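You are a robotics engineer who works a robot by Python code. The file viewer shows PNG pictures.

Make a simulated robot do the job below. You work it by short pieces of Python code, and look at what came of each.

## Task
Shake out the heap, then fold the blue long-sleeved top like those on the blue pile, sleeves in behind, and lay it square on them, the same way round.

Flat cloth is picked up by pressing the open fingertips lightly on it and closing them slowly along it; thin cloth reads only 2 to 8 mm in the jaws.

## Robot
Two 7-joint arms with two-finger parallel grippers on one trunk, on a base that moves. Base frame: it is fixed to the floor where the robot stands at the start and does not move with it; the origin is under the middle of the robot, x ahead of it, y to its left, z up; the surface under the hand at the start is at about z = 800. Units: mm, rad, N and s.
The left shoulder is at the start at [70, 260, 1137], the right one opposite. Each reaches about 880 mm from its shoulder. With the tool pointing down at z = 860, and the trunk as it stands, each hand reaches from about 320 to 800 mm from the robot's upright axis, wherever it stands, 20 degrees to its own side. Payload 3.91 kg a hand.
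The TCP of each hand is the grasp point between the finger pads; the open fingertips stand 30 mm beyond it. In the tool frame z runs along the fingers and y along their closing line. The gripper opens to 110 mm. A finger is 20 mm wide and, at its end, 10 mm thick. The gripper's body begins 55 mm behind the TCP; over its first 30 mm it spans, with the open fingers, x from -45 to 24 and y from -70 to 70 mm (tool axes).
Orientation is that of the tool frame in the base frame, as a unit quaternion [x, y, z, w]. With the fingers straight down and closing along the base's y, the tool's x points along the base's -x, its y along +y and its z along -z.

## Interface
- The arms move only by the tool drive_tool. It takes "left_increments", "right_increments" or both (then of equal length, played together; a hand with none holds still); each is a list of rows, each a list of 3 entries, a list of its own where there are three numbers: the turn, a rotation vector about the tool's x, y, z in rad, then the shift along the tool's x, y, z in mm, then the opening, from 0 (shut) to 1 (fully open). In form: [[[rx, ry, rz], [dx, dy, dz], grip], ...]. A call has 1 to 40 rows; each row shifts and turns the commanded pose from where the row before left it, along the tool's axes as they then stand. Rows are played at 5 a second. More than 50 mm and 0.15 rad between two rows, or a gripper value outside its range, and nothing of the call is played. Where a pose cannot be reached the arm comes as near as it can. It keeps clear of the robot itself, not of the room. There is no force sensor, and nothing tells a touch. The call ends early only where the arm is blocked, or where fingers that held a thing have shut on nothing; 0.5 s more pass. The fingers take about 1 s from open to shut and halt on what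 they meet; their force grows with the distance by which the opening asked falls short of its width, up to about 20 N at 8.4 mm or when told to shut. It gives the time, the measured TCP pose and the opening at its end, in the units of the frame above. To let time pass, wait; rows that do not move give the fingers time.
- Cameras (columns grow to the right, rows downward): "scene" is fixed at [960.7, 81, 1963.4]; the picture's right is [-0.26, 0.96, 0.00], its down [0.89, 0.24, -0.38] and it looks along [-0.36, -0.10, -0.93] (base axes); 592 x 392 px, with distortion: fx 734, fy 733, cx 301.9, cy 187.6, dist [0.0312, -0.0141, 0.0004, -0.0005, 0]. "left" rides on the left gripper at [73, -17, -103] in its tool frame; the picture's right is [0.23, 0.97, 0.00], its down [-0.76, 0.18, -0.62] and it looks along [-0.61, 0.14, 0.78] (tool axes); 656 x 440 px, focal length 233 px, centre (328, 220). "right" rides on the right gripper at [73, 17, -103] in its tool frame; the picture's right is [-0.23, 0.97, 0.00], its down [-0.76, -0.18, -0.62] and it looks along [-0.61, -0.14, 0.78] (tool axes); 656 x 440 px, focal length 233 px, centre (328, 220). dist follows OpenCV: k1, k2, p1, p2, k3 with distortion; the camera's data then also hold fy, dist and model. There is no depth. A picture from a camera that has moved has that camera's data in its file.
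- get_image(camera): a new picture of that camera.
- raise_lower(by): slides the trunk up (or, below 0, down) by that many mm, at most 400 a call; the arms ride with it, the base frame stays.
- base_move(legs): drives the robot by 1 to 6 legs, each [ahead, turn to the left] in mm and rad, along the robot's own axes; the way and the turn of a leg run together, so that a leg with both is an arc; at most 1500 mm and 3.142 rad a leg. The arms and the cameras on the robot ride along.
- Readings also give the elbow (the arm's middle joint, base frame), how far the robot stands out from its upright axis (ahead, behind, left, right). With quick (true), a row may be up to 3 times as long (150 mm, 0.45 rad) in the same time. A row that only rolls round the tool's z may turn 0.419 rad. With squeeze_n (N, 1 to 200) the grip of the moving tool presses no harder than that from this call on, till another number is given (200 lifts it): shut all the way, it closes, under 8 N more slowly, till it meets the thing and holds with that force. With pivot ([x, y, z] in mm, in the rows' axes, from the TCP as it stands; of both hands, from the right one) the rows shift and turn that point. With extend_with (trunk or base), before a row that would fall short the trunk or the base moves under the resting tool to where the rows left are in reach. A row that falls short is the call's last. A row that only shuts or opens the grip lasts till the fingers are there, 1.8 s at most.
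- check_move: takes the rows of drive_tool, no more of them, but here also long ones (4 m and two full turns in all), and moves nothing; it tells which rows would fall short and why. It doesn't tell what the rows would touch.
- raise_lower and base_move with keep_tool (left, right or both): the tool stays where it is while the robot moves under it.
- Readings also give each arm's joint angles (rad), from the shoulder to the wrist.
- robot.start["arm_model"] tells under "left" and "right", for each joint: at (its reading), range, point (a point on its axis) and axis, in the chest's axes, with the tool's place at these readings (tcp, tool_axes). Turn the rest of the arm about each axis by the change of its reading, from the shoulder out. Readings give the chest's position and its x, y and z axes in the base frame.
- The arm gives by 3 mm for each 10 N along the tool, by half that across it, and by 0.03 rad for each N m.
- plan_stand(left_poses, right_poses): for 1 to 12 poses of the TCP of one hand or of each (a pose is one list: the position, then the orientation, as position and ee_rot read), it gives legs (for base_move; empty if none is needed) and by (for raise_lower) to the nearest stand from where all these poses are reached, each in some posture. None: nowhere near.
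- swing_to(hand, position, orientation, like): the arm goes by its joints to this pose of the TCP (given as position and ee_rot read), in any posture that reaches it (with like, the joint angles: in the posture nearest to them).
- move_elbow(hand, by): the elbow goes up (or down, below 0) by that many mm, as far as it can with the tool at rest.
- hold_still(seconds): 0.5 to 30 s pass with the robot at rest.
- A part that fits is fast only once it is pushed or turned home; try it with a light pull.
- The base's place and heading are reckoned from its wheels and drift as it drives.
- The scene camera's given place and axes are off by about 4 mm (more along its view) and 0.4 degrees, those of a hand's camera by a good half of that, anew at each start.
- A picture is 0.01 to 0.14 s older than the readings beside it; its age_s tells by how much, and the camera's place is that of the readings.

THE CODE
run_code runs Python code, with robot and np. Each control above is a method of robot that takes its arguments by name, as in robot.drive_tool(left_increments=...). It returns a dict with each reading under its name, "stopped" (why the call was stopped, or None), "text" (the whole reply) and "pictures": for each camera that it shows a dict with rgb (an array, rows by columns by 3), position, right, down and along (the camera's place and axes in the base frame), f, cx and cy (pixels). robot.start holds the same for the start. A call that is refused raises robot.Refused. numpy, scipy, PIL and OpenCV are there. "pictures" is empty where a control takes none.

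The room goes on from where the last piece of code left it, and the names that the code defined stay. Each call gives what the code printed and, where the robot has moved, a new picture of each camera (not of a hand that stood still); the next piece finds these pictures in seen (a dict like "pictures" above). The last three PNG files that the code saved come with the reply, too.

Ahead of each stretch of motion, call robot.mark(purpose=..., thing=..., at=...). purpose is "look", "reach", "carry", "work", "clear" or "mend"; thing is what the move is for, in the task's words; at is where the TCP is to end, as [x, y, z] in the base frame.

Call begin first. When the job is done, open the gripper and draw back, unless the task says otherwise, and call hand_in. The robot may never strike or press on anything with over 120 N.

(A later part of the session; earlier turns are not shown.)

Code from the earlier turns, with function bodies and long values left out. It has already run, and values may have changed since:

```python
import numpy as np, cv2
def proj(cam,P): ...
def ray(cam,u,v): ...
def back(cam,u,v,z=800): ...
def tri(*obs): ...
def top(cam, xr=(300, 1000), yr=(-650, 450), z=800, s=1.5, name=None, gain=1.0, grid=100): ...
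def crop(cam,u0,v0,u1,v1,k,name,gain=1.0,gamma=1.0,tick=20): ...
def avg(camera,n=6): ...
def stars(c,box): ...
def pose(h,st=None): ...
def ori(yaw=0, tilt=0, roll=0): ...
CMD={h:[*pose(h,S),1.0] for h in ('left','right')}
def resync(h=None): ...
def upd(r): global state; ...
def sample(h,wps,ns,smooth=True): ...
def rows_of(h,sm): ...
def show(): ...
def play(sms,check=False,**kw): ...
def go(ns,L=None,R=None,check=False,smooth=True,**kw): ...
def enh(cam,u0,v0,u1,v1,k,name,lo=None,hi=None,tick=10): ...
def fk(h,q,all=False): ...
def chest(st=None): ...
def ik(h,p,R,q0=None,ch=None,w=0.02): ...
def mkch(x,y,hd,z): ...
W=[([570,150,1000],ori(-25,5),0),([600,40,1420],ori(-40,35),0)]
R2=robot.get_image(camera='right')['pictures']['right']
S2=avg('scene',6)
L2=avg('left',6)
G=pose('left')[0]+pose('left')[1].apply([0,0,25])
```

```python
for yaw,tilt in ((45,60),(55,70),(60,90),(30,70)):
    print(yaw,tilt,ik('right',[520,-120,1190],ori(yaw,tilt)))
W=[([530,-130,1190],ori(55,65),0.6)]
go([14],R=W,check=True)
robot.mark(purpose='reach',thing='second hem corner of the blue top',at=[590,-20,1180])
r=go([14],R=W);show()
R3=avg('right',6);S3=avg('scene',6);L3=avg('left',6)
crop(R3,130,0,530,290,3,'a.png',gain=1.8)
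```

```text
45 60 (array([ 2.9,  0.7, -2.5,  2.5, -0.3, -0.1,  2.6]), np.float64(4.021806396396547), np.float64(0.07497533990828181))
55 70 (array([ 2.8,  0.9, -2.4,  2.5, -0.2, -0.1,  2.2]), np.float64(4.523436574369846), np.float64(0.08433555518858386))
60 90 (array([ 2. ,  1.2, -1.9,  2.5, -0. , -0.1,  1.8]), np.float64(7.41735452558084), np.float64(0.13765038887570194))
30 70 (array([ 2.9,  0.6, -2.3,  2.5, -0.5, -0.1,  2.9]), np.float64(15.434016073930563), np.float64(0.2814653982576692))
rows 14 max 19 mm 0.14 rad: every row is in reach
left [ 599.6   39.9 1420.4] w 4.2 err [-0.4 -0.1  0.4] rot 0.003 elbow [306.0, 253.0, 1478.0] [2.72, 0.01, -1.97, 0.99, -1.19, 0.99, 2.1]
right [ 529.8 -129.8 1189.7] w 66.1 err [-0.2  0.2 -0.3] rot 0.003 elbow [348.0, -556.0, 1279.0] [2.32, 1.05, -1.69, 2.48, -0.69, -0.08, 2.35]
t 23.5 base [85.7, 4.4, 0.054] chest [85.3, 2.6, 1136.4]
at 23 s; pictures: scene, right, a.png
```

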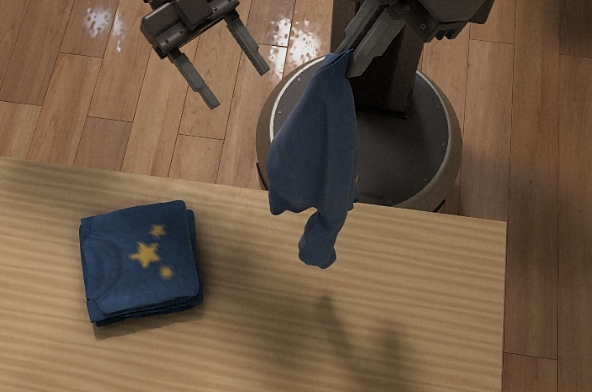

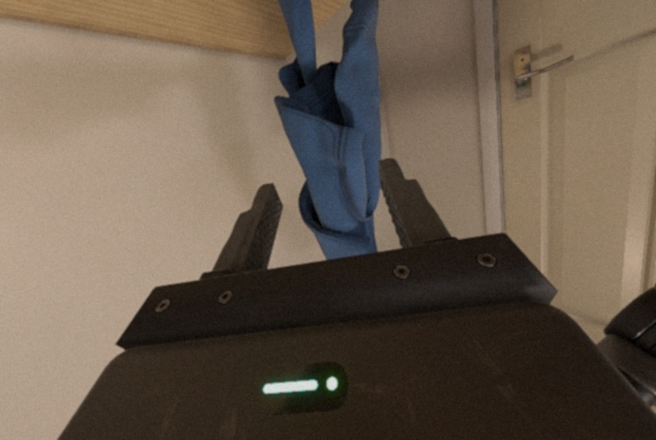

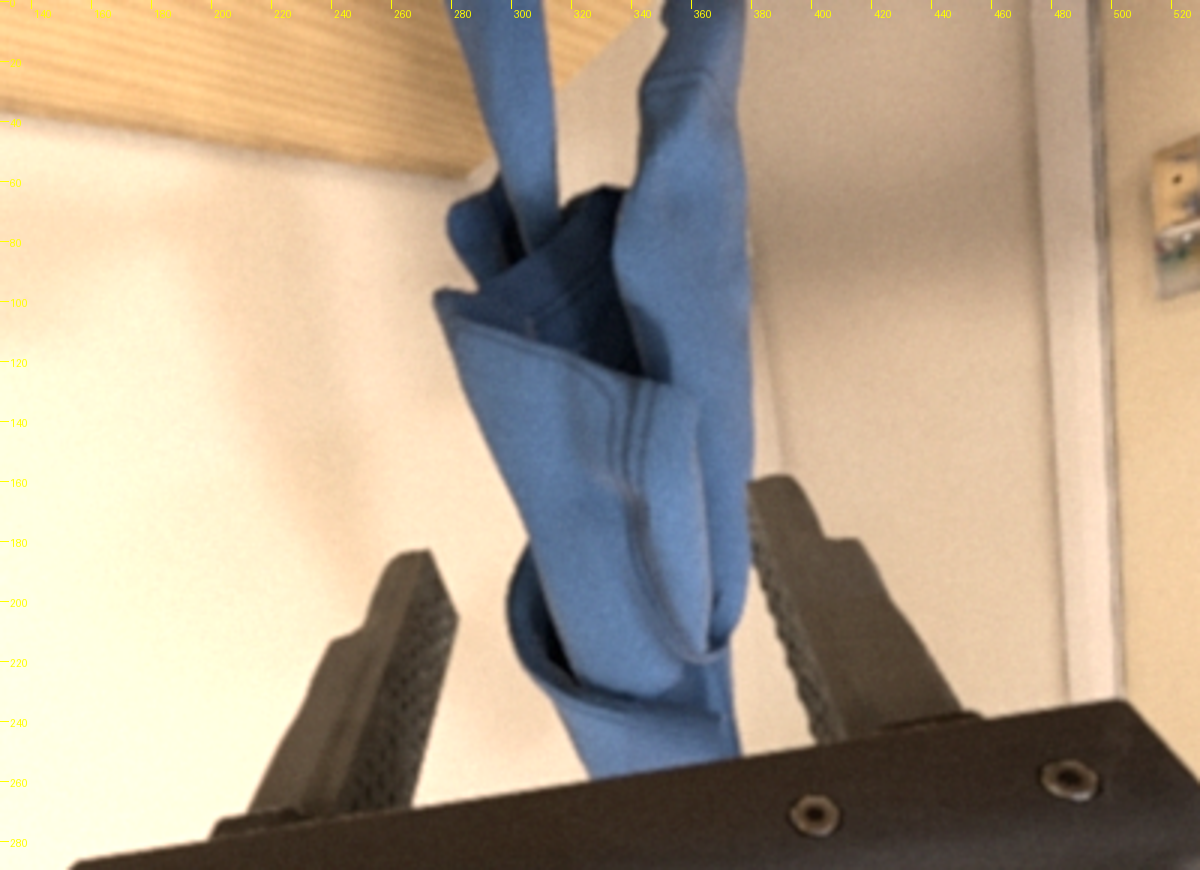

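```python
def view(cam,center,size,px=900,name='v.png',gain=1.6,up=(0,0,1)):
    # re-render as an upright pinhole view aimed at 'center', 'size' mm wide there
    d=np.array(center,float)-cam['position'];D=np.linalg.norm(d);a=d/D
    rt=np.cross(a,up);rt/=np.linalg.norm(rt);dn=np.cross(a,rt)
    f=px*D/size; U,V=np.meshgrid(np.arange(px)-px/2,np.arange(px)-px/2)
    P=cam['position']+(a*f+U[...,None]*rt+V[...,None]*dn)*(D/f)
    uv=proj(cam,P).astype(np.float32)
    o=np.clip(cv2.remap(cam['rgb'],uv[...,0],uv[...,1],cv2.INTER_CUBIC)*float(gain),0,255).astype(np.uint8)
    c=dict(position=cam['position'],right=rt,down=dn,along=a,f=f,cx=px/2,cy=px/2,rgb=o)
    if name: crop(c,0,0,px,px,1,name,tick=100)
    return c
R3=avg('right',10);S3=avg('scene',8);L3=avg('left',8)
V3=view(R3,[600,0,1130],380,1100,'a.png',2.0)
crop(S3,240,35,390,295,5,'b.png',gain=2.2);crop(L3,220,0,430,200,5,'c.png',gain=1.8)
print(proj(V3,G),proj(V3,[611,30,1200]),proj(V3,[611,30,1100]),proj(V3,[611,30,1000]))
```

```text
[ 524.  -255.1] [527.7 352.2] [528.7 615.4] [529.6 856.1]
at 23 s; pictures: a.png, b.png, c.png
```

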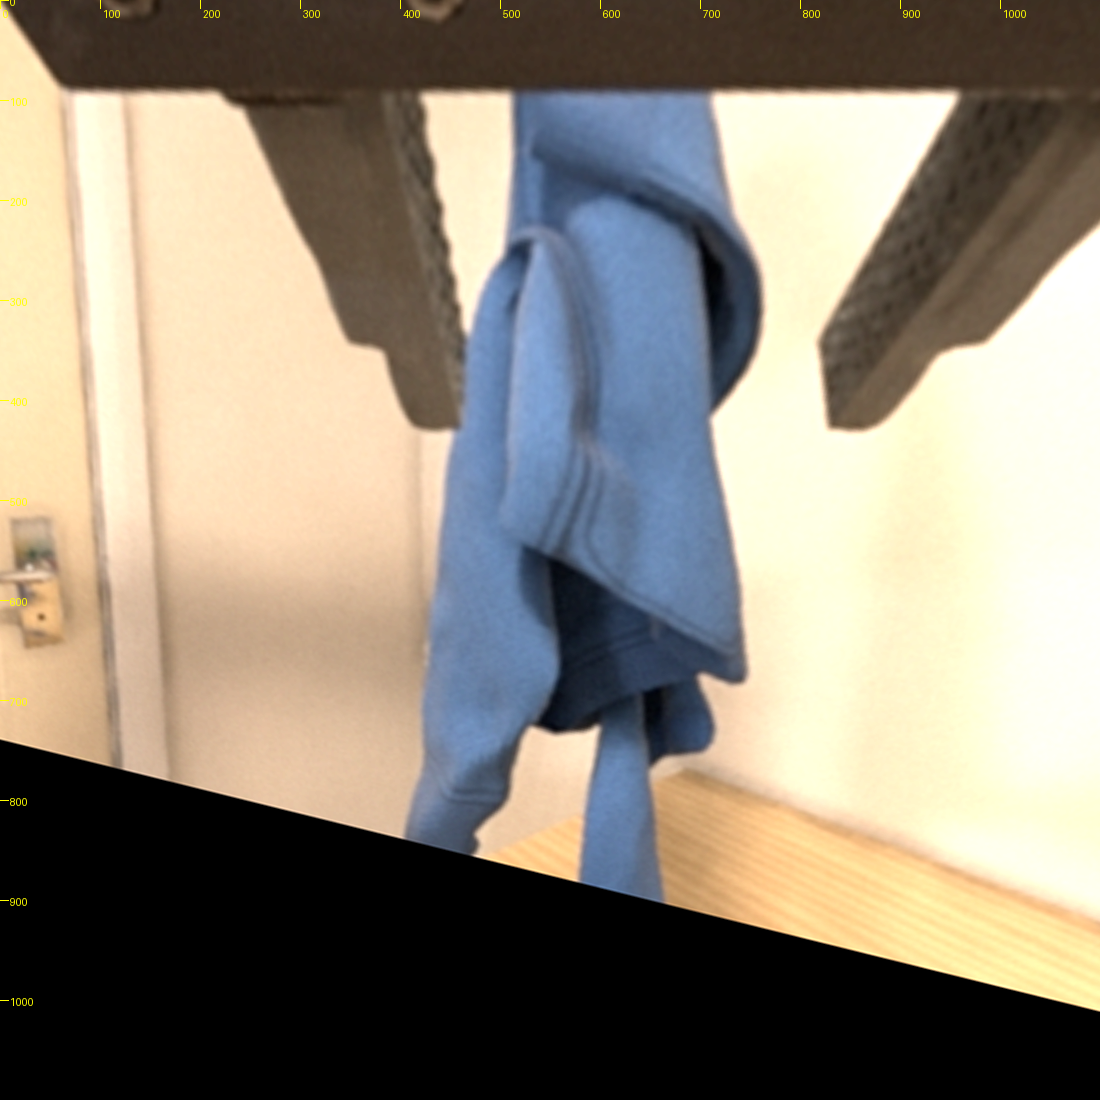

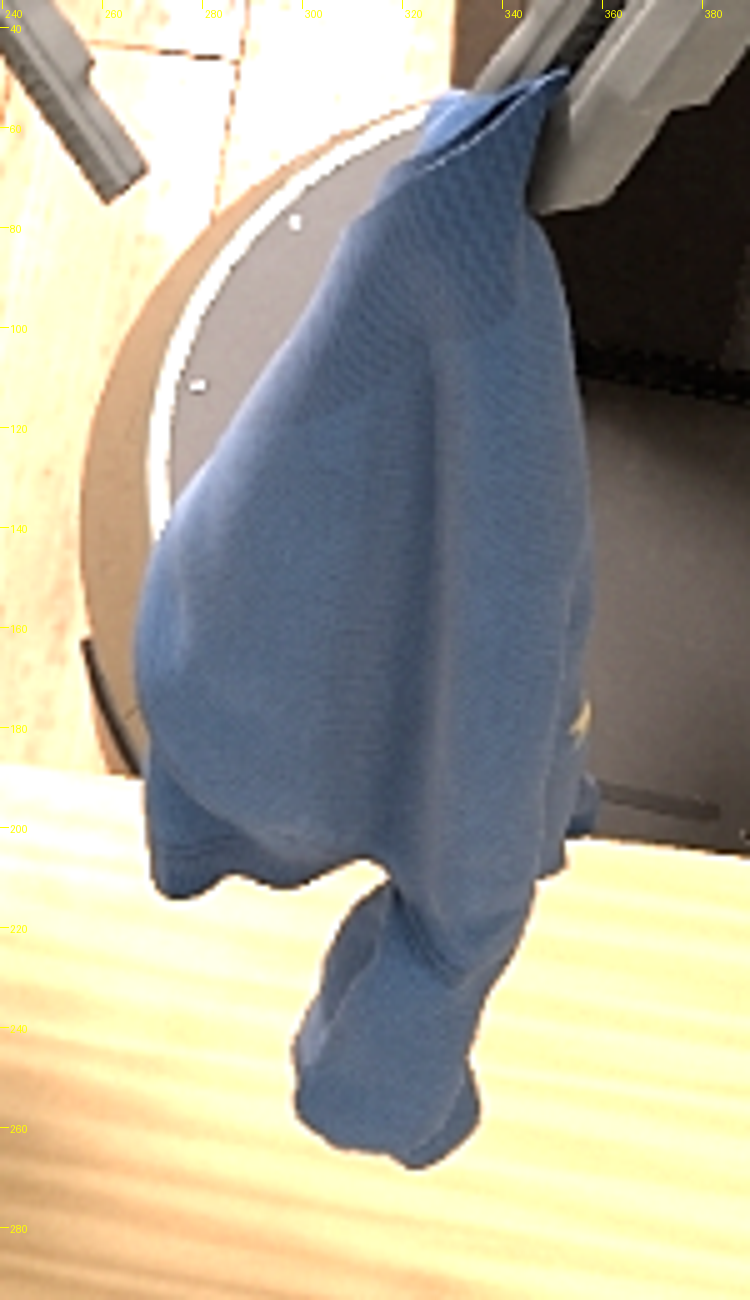

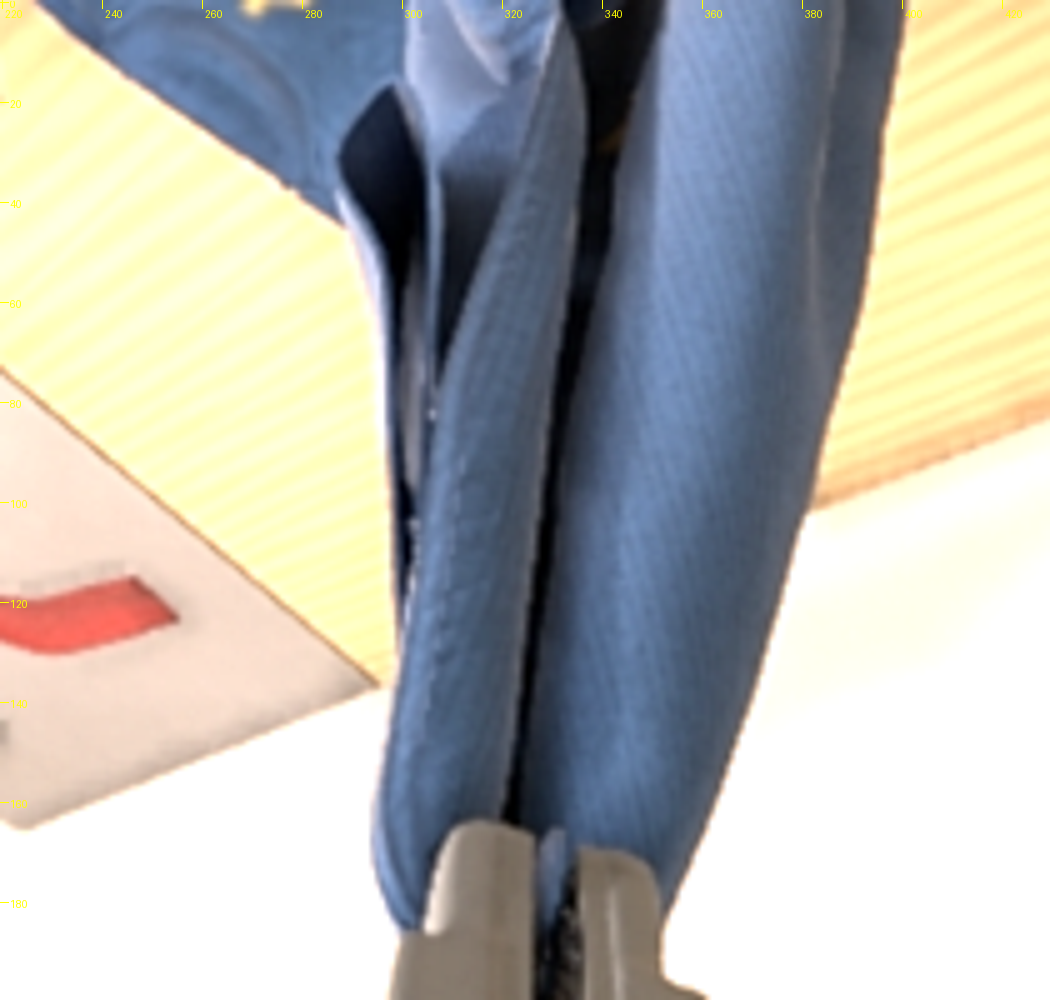

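```python
for v in [(530,150),(760,300),(540,232),(650,195),(510,525),(742,675)]:
    d=ray(V3,*v); print('V',v)
    for s in (170,200,230,260,290):
        q=V3['position']+d*s; print('   ',q,'dist %.0f'%np.linalg.norm(q-G),'L',proj(L3,q),'S',proj(S3,q))
enh(R3,270,150,400,270,9,'a.png');enh(L3,270,0,390,180,7,'b.png')
```

```text
V (530, 150)
    [ 533.6  -87.4 1222.7] dist 227 L [188.9 -31. ] S [258.8  65.1]
    [ 549.4  -63.8 1232.5] dist 202 L [219.9 -16.9] S [274.2  76.7]
    [ 565.2  -40.3 1242.2] dist 179 L [251.5  -2.6] S [290.2  88.9]
    [ 581.   -16.7 1251.9] dist 158 L [283.6  12. ] S [306.9 101.5]
    [ 596.8    6.9 1261.6] dist 141 L [316.3  26.8] S [324.3 114.7]
V (760, 300)
    [ 571.9 -112.3 1195.2] dist 253 L [218.5   9.3] S [230.8  99.5]
    [ 594.4  -93.1 1200.1] dist 236 L [246.3  25.7] S [240.4 117.6]
    [ 617.   -73.9 1204.9] dist 222 L [272.5  41.2] S [250.3 136.4]
    [ 639.5  -54.8 1209.8] dist 211 L [297.3  55.8] S [260.6 155.9]
    [ 662.1  -35.6 1214.7] dist 203 L [320.7  69.7] S [271.2 176. ]
V (540, 232)
    [ 537.5  -85.1 1208.7] dist 235 L [199.8 -37.3] S [260.4  74.6]
    [ 554.   -61.1 1216. ] dist 213 L [231.7 -24.9] S [275.9  87.9]
    [ 570.5  -37.1 1223.2] dist 194 L [263.8 -12.5] S [291.9 101.7]
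    [ 587.   -13.1 1230.5] dist 177 L [296.    0.1] S [308.5 116. ]
    [ 603.5   10.9 1237.8] dist 164 L [328.5  12.7] S [325.6 130.9]
V (650, 195)
    [ 553.5  -99.8 1214.9] dist 234 L [204.4  -3.5] S [244.2  80.4]
    [ 572.8  -78.4 1223.3] dist 211 L [233.9  13.2] S [256.7  95. ]
    [ 592.1  -57.  1231.6] dist 191 L [262.7  29.5] S [269.6 110.3]
    [ 611.4  -35.6 1240. ] dist 173 L [290.8  45.4] S [283.1 126.2]
    [ 630.7  -14.2 1248.3] dist 160 L [318.3  60.9] S [297.1 142.8]
V (510, 525)
    [ 534.4  -78.1 1149.5] dist 284 L [220.1 -86.5] S [268.9  98.2]
    [ 550.3  -52.9 1146.4] dist 274 L [253.5 -83.2] S [284.8 114.9]
    [ 566.3  -27.7 1143.2] dist 267 L [286.4 -79.9] S [300.9 131.8]
    [ 582.2   -2.4 1140. ] dist 264 L [318.9 -76.7] S [317.2 148.9]
    [ 598.1   22.8 1136.8] dist 264 L [351.  -73.5] S [333.6 166.1]
V (742, 675)
    [ 567.7 -114.6 1119.5] dist 319 L [231.9 -38.7] S [235.4 125. ]
    [ 589.5  -95.8 1111.1] dist 316 L [259.1 -29.9] S [244.9 146.1]
    [ 611.3  -77.1 1102.6] dist 316 L [284.2 -21.8] S [254.5 167.3]
    [ 633.1  -58.3 1094.1] dist 319 L [307.5 -14.3] S [264.1 188.5]
    [ 654.9  -39.5 1085.6] dist 325 L [329.2  -7.3] S [273.7 209.9]
at 23 s; pictures: a.png, b.png
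```

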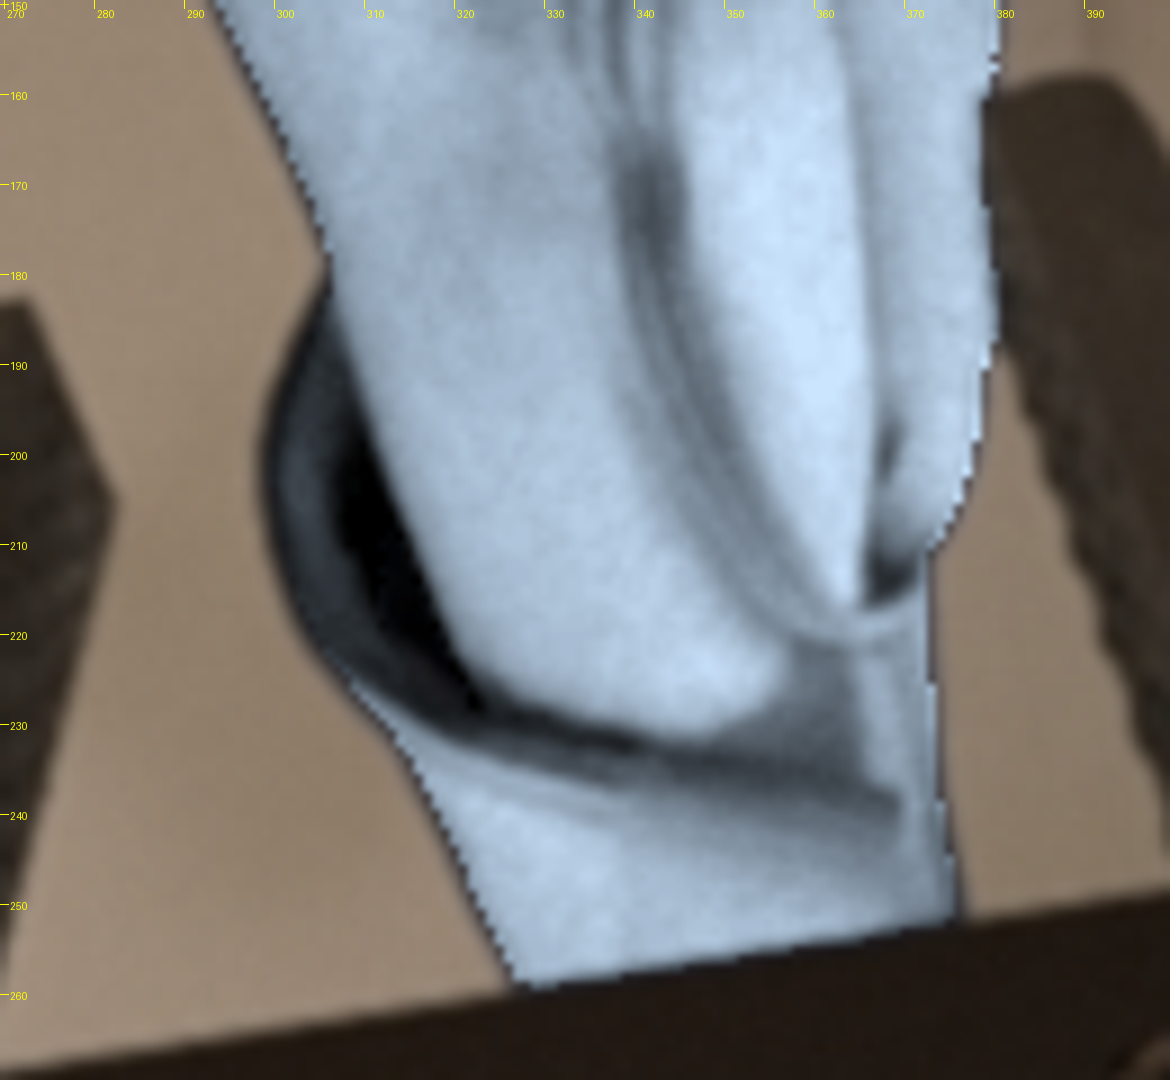

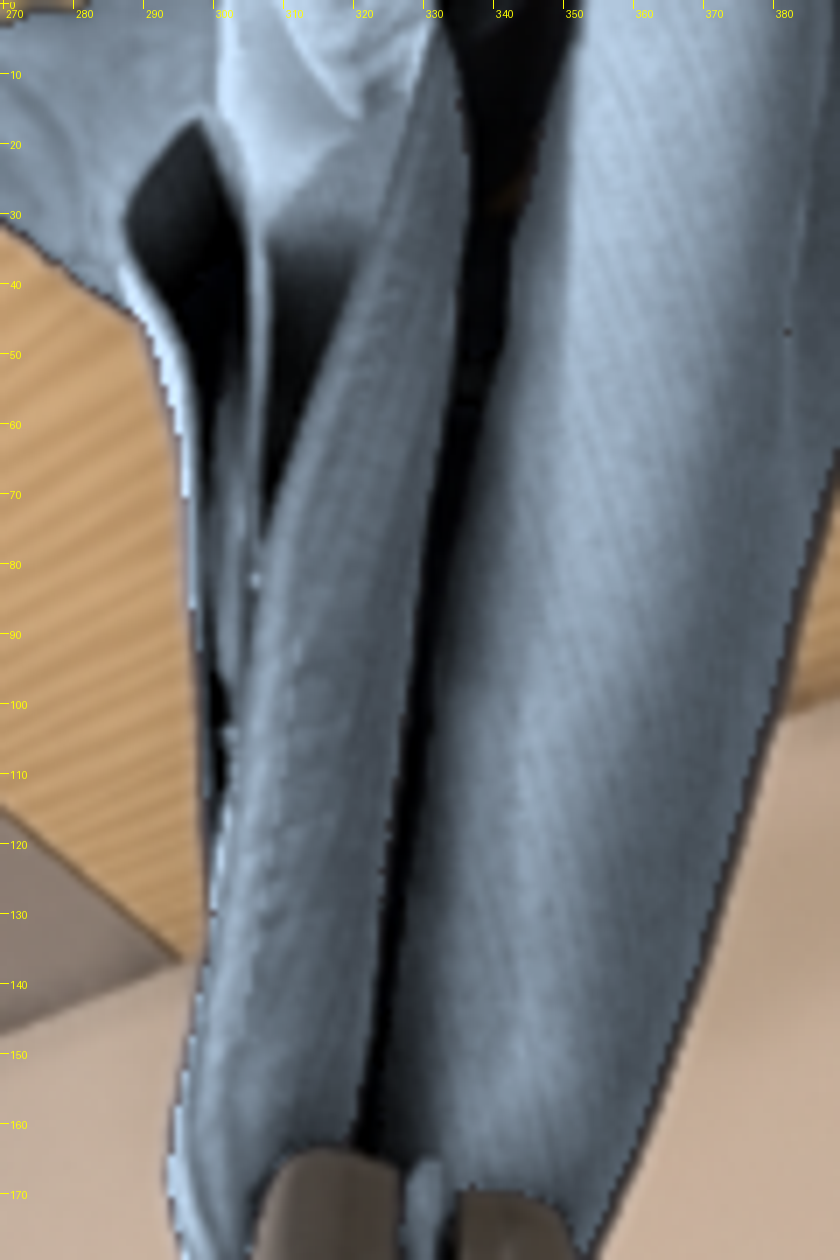

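```python
robot.mark(purpose='work',thing='shake out the blue top',at=[600,40,1420])
p0,Q0,_=CMD['left']
hi=(p0+[-20,25,85],ori(-40,50),0);lo=(p0+[25,-5,-40],ori(-40,32),0);mid=(p0,Q0,0)
sm=[hi,hi,lo,lo,hi,hi,lo,lo,hi,hi,lo,lo,mid]
play({'left':sm},check=True)
r=play({'left':sm},quick=True);show()
upd(robot.hold_still(seconds=1.5))
R4=avg('right',6);S4=avg('scene',4);L4=avg('left',4)
V4=view(R4,[600,0,1130],380,1100,'a.png',2.0)
crop(S4,240,35,390,295,4,'b.png',gain=2.2);crop(L4,220,0,430,200,4,'c.png',gain=1.8)
```

```text
rows 13 max 136 mm 0.31 rad: every row is in reach
left [ 596.1   42.8 1422.9] w 4.2 err [-3.9  2.8  2.9] rot 0.003 elbow [302.0, 256.0, 1479.0] [2.74, 0.02, -1.98, 1.0, -1.17, 1.0, 2.11]
right [ 529.3 -130.3 1190.3] w 66.1 err [-0.7 -0.3  0.3] rot 0.001 elbow [347.0, -557.0, 1278.0] [2.31, 1.06, -1.69, 2.48, -0.69, -0.08, 2.35]
t 27.3 base [85.7, 4.4, 0.054] chest [85.1, 2.9, 1136.1]
at 31 s; pictures: scene, left, a.png, b.png, c.png
```

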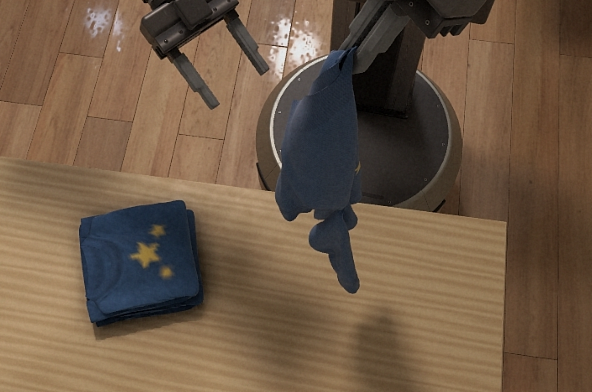

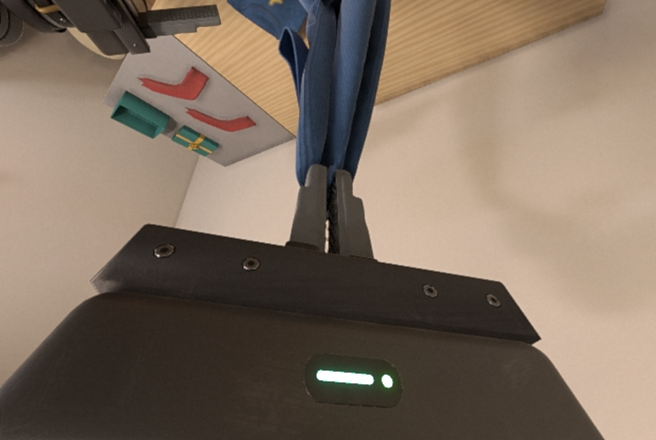

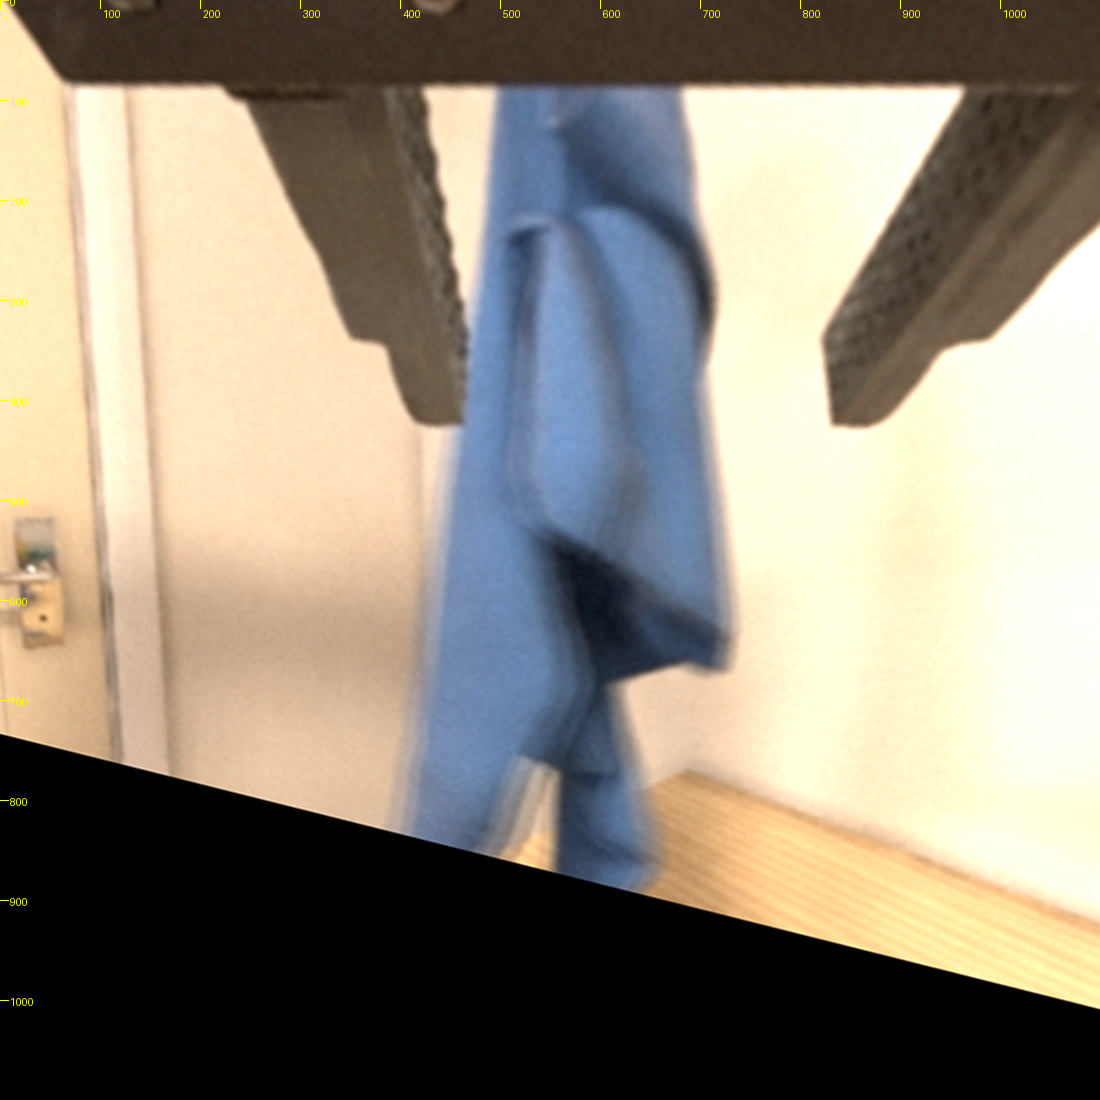

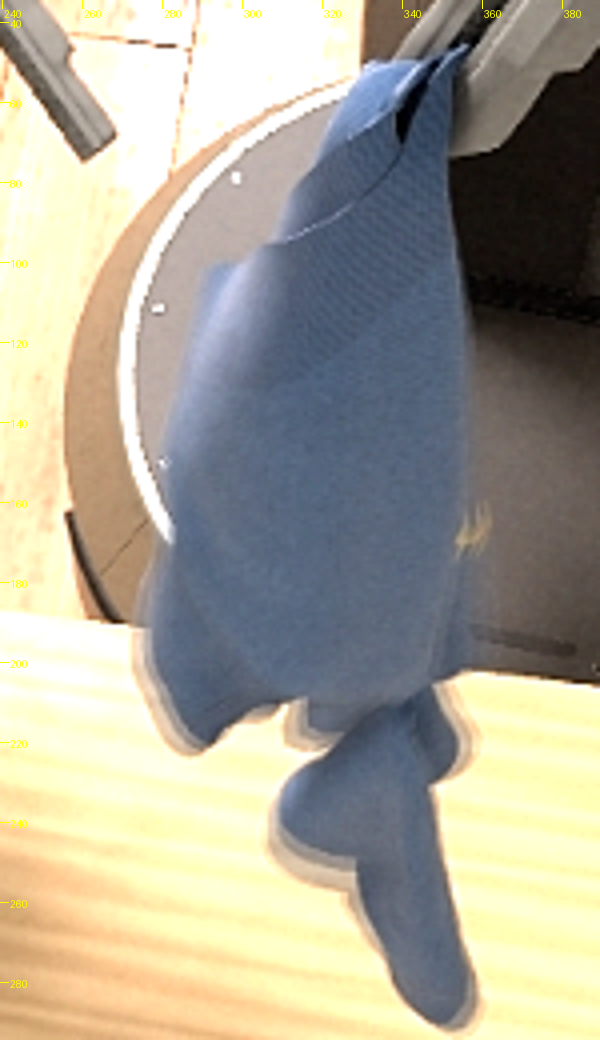

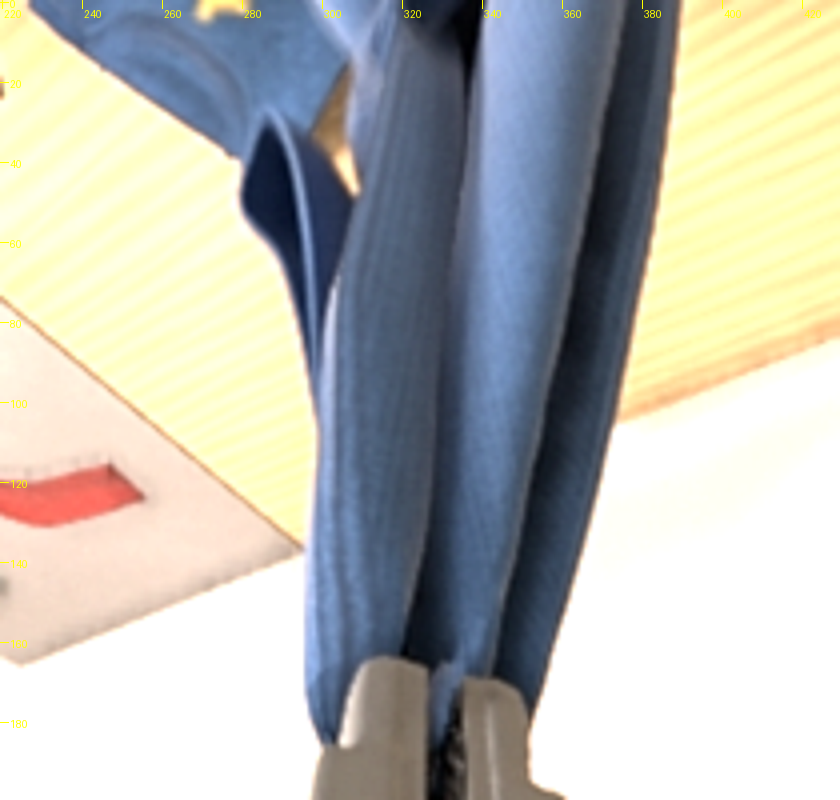

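```python
show()
R4=avg('right',6);R4=avg('right',10);S4=avg('scene',8);L4=avg('left',8)
V4=view(R4,[600,0,1130],380,1100,'a.png',2.0)
crop(S4,240,35,390,305,4,'b.png',gain=2.2);crop(L4,220,0,430,200,4,'c.png',gain=1.8)
```

```text
left [ 596.2   42.4 1421.8] w 4.2 err [-3.8  2.4  1.8] rot 0.002 elbow [302.0, 257.0, 1479.0] [2.74, 0.02, -1.98, 1.01, -1.18, 1.0, 2.11]
right [ 529.7 -130.7 1190. ] w 66.1 err [-0.3 -0.7  0. ] rot 0.001 elbow [347.0, -557.0, 1278.0] [2.31, 1.06, -1.69, 2.48, -0.69, -0.08, 2.35]
t 29.0 base [85.7, 4.4, 0.054] chest [85.5, 2.6, 1136.1]
at 33 s; pictures: a.png, b.png, c.png
```

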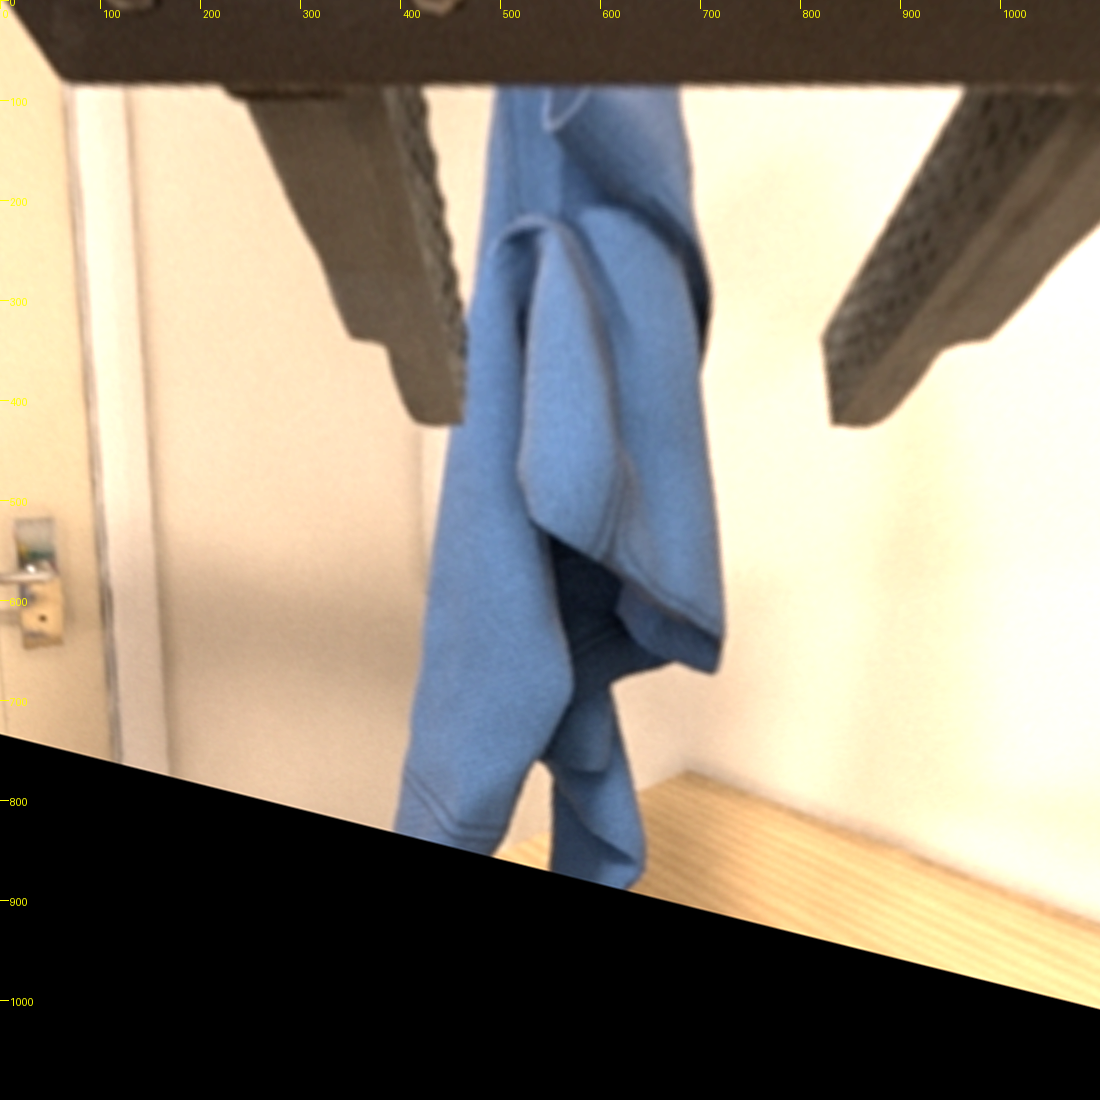

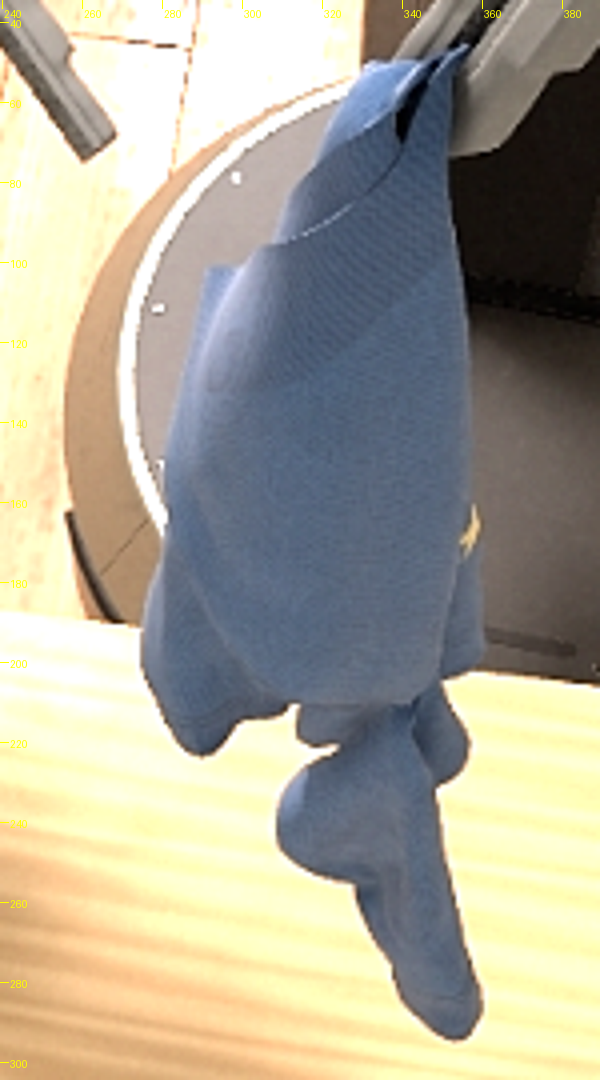

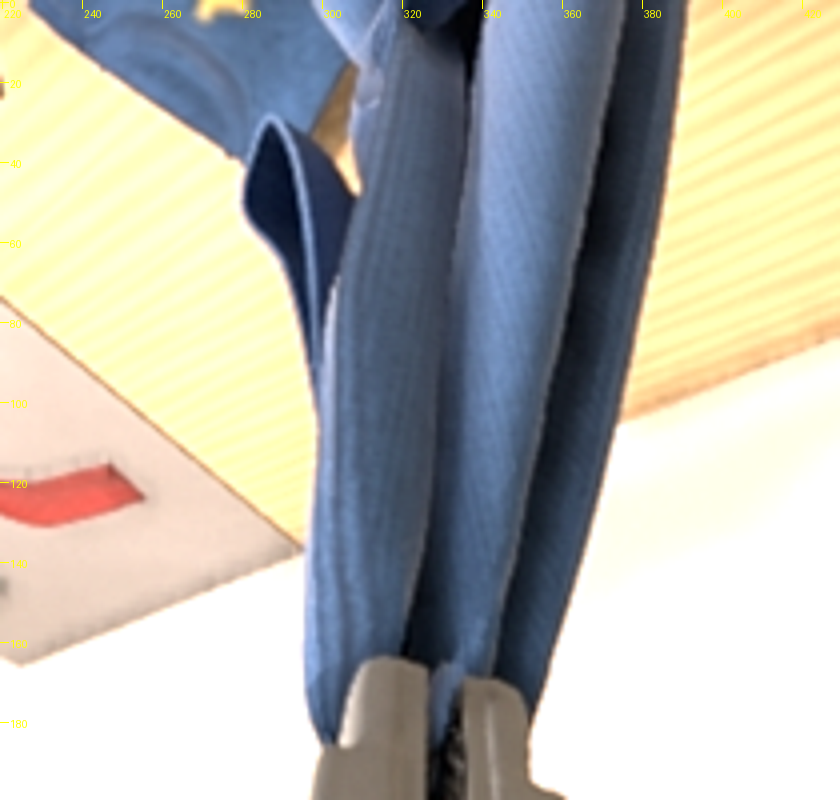

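```python
resync('left')
G=pose('left')[0]+pose('left')[1].apply([0,0,25])
H2,e=tri((V4,552,127),(L4,287,29),(S4,291,101));print(H2,e,np.linalg.norm(H2-G))
print(tri((V4,552,127),(L4,287,29)),tri((V4,552,127),(S4,291,101)),tri((L4,287,29),(S4,291,101)))
for v in [(600,185),(650,205),(700,260),(585,92),(548,95),(680,90)]:
    d=ray(V4,*v); print('V',v)
    for s in (220,240,260,280,300):
        q=V4['position']+d*s; print('   ',q,'L',proj(L4,q),'S',proj(S4,q))
view(R4,H2+[0,0,-20],130,900,'a.png',2.2);enh(L4,265,10,335,120,9,'b.png');enh(S4,270,60,350,180,8,'c.png')
```

```text
[ 586.8  -25.7 1255.2] [array([11.7,  6.1]), array([-7.6,  2. ]), array([6.6, 1.6])] 158.8446270449238
(array([ 587.5,  -17.3, 1258.8]), [array([-2.9,  2.7]), array([-0.4,  1.5])]) (array([ 581.7,  -32.4, 1252.3]), [array([11.4,  5.6]), array([ 1.9, -2.4])]) (array([ 588.5,  -27.8, 1251.2]), [array([-7.3,  1.8]), array([4.4, 4.2])])
V (600, 185)
    [ 575.2  -57.1 1231.1] L [250.5  15.4] S [273.7  97.8]
    [ 587.2  -42.1 1237. ] L [270.   25.4] S [283.4 107.4]
    [ 599.1  -27.1 1242.8] L [289.4  35.3] S [293.4 117.3]
    [ 611.   -12.2 1248.6] L [308.8  45.2] S [303.7 127.4]
    [ 623.     2.8 1254.4] L [328.  55.] S [314.3 137.8]
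V (650, 205)
    [ 585.8  -64.2 1226.4] L [254.6  26.6] S [265.3 106.3]
    [ 598.7  -49.9 1231.8] L [273.2  36.8] S [274.1 116.7]
    [ 611.5  -35.5 1237.2] L [291.6  46.9] S [283.1 127.5]
    [ 624.4  -21.2 1242.6] L [309.6  56.9] S [292.4 138.5]
    [ 637.3   -6.9 1248. ] L [327.4  66.7] S [302.  149.9]
V (700, 260)
    [ 597.3  -70.7 1213.3] L [261.1  31.5] S [257.5 119. ]
    [ 611.3  -57.  1217.5] L [278.8  41.4] S [265.4 130.7]
    [ 625.2  -43.3 1221.7] L [296.1  51.1] S [273.5 142.6]
    [ 639.1  -29.6 1225.9] L [313.   60.5] S [281.8 154.9]
    [ 653.1  -15.9 1230.1] L [329.4  69.7] S [290.3 167.5]
V (585, 92)
    [ 568.   -60.1 1250.3] L [237.   23.5] S [272.3  83.2]
    [ 579.3  -45.4 1257.9] L [256.3  34.8] S [282.1  91.4]
    [ 590.5  -30.7 1265.5] L [275.7  46.1] S [292.1  99.9]
    [ 601.8  -16.  1273. ] L [295.1  57.4] S [302.5 108.6]
    [ 613.1   -1.3 1280.6] L [314.6  68.8] S [313.3 117.7]
V (548, 95)
    [ 561.   -54.6 1249.8] L [234.8  11.8] S [278.7  79.2]
    [ 571.6  -39.5 1257.3] L [254.8  22.4] S [289.2  87. ]
    [ 582.2  -24.3 1264.9] L [275.   33.2] S [299.9  95. ]
    [ 592.8   -9.1 1272.4] L [295.4  44.1] S [311.  103.3]
    [ 603.5    6.1 1279.9] L [316.   55.1] S [322.4 111.8]
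V (680, 90)
    [ 585.2  -74.7 1250. ] L [241.2  47.8] S [255.3  93.4]
    [ 598.1  -61.3 1257.5] L [258.9  60. ] S [263.3 102.8]
    [ 610.9  -48.  1265. ] L [276.3  72. ] S [271.5 112.5]
    [ 623.8  -34.6 1272.6] L [293.5  83.8] S [280.  122.5]
    [ 636.6  -21.3 1280.1] L [310.5  95.4] S [288.8 132.9]
at 33 s; pictures: a.png, b.png, c.png
```

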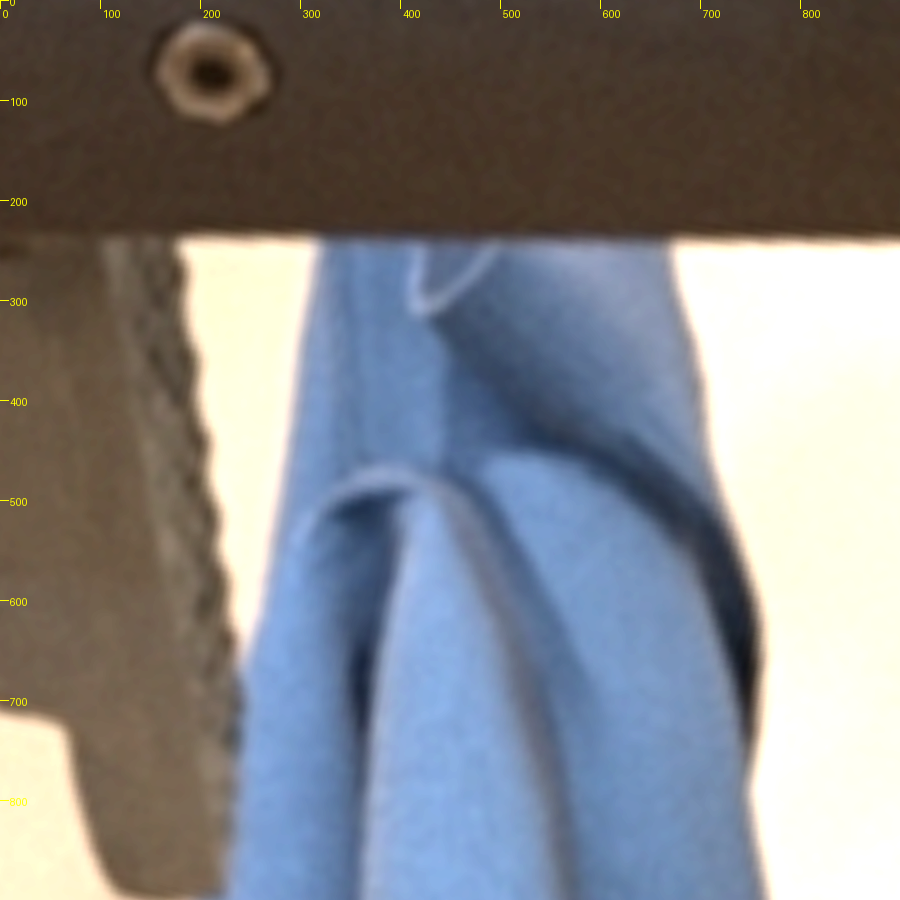

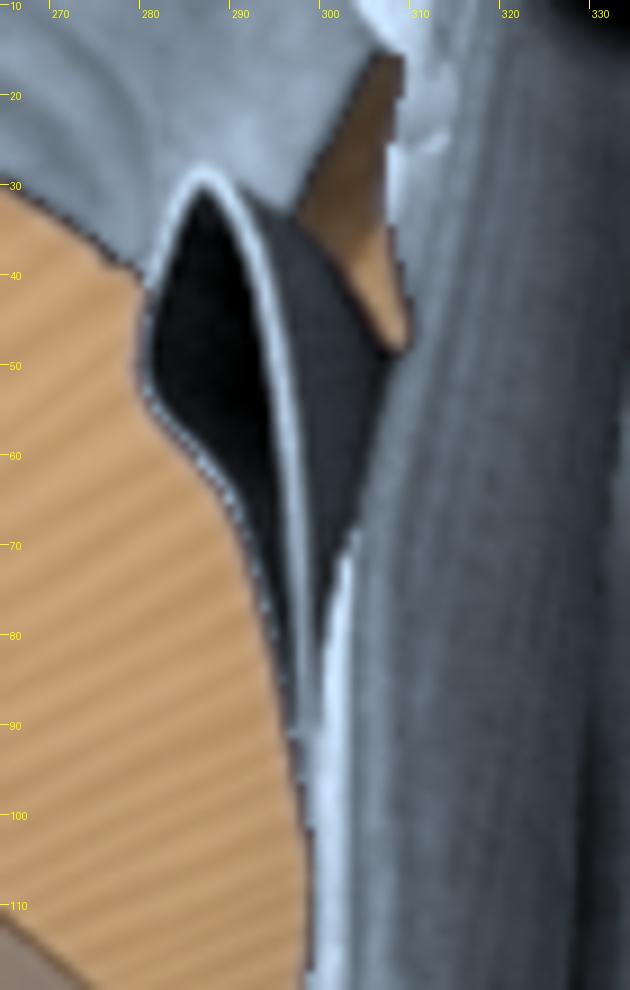

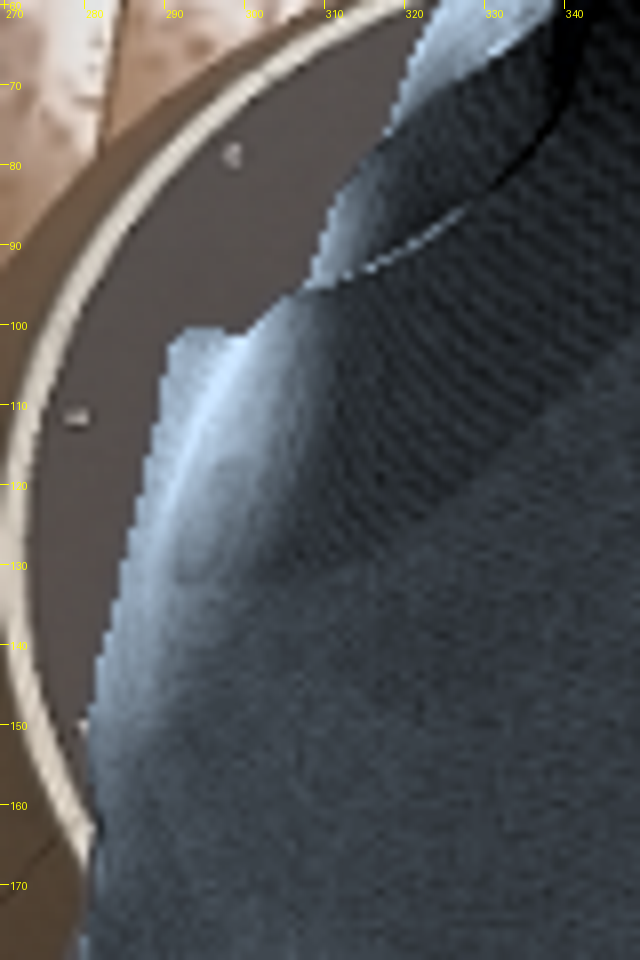

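```python
np.set_printoptions(precision=2)
F=np.array([598,-18,1266.])
for yaw,tilt in ((15,70),(25,60),(25,75),(35,60),(35,75),(35,90)):
    Q=ori(yaw,tilt);z=Q.apply([0,0,1])
    print(yaw,tilt,ik('right',F-z*20,Q),ik('right',F-z*75,Q)[1:])
np.set_printoptions(precision=1)
Q=ori(30,75);z=Q.apply([0,0,1])
W=[(F-z*75,Q,0.4),(F-z*20,Q,0.4)]
go([7,4],R=W,check=True)
```

```text
15 70 (array([ 2.33,  0.4 , -1.38,  2.15, -1.42, -0.27,  2.95]), np.float64(8.47551122906515), np.float64(0.2721957907220246)) (np.float64(11.350170827929672), np.float64(0.35412778313088145))
25 60 (array([ 2.34,  0.4 , -1.36,  2.09, -1.42, -0.14,  2.95]), np.float64(2.0059601219445353), np.float64(0.06402827880367624)) (np.float64(3.6214932387211913), np.float64(0.11255698072476998))
25 75 (array([ 2.2 ,  0.46, -1.27,  2.28, -1.42, -0.46,  2.95]), np.float64(4.527956787596351), np.float64(0.14651982503924055)) (np.float64(5.214553740290913), np.float64(0.20851876404835487))
35 60 (array([ 2.54,  0.49, -1.71,  2.13, -0.98, -0.1 ,  2.86]), np.float64(0.012485397484156413), np.float64(0.0005147223279161755)) (np.float64(0.012748046266453731), np.float64(0.0005130163539485376))
35 75 (array([ 2.49,  0.53, -1.73,  2.31, -0.93, -0.49,  2.93]), np.float64(0.021007485441120098), np.float64(0.0008514212309673672)) (np.float64(0.6020664533715812), np.float64(0.024376139375352025))
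35 90 (array([ 2.42,  0.52, -1.8 ,  2.43, -0.85, -0.92,  2.93]), np.float64(0.044817476198052854), np.float64(0.0017449689292677608)) (np.float64(12.48987692620525), np.float64(0.17424004953903668))
rows 11 max 23 mm 0.09 rad: right hand would fall short: row 6, 7 (row 6: joint 1, 7 at its end (1 is at the shoulder); short by 14.0 mm and 0.052 rad; the last pose is in reach with the trunk moved by -50.0 mm; with extend_with the robot looks for a place from which the rows are in reach)
at 33 s; pictures: scene
```

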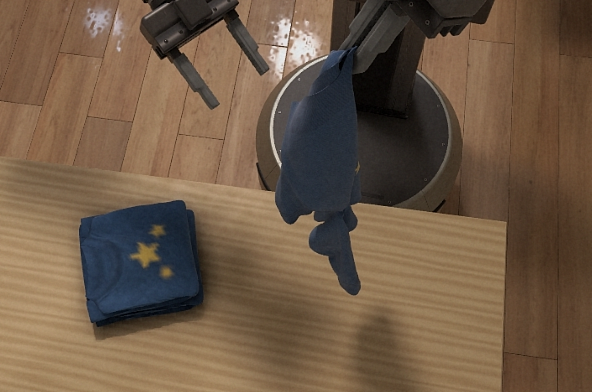

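```python
Q=ori(42,65);z=Q.apply([0,0,1])
W=[(F-z*70,Q,0.42)]
rr=go([7],R=W,check=True)
if 'every row' in rr['text']:
    r=go([7],R=W);show()
    R5=avg('right',8);S5=avg('scene',6);L5=avg('left',6)
    V5=view(R5,[595,-15,1255],200,1000,'a.png',2.0)
    crop(S5,240,35,390,200,5,'b.png',gain=2.2);crop(L5,180,0,400,200,5,'c.png',gain=1.8)
    print(proj(V5,[587.5,-17.3,1259]),proj(V5,F))
```

```text
rows 7 max 25 mm 0.04 rad: every row is in reach
left [ 596.2   42.6 1421.9] w 4.2 err [0.  0.2 0.1] rot 0.001 elbow [302.0, 257.0, 1479.0] [2.74, 0.02, -1.98, 1.0, -1.18, 1.0, 2.11]
right [ 550.6  -60.7 1295.8] w 46.0 err [-0.3 -0.2  0.2] rot 0.002 elbow [352.0, -455.0, 1401.0] [2.58, 0.67, -1.68, 2.25, -0.88, -0.07, 2.76]
t 34.9 base [85.7, 4.4, 0.054] chest [85.5, 2.7, 1135.8]
[485.5 482.9] [521.1 444.8]
at 36 s; pictures: scene, right, a.png, b.png, c.png
```

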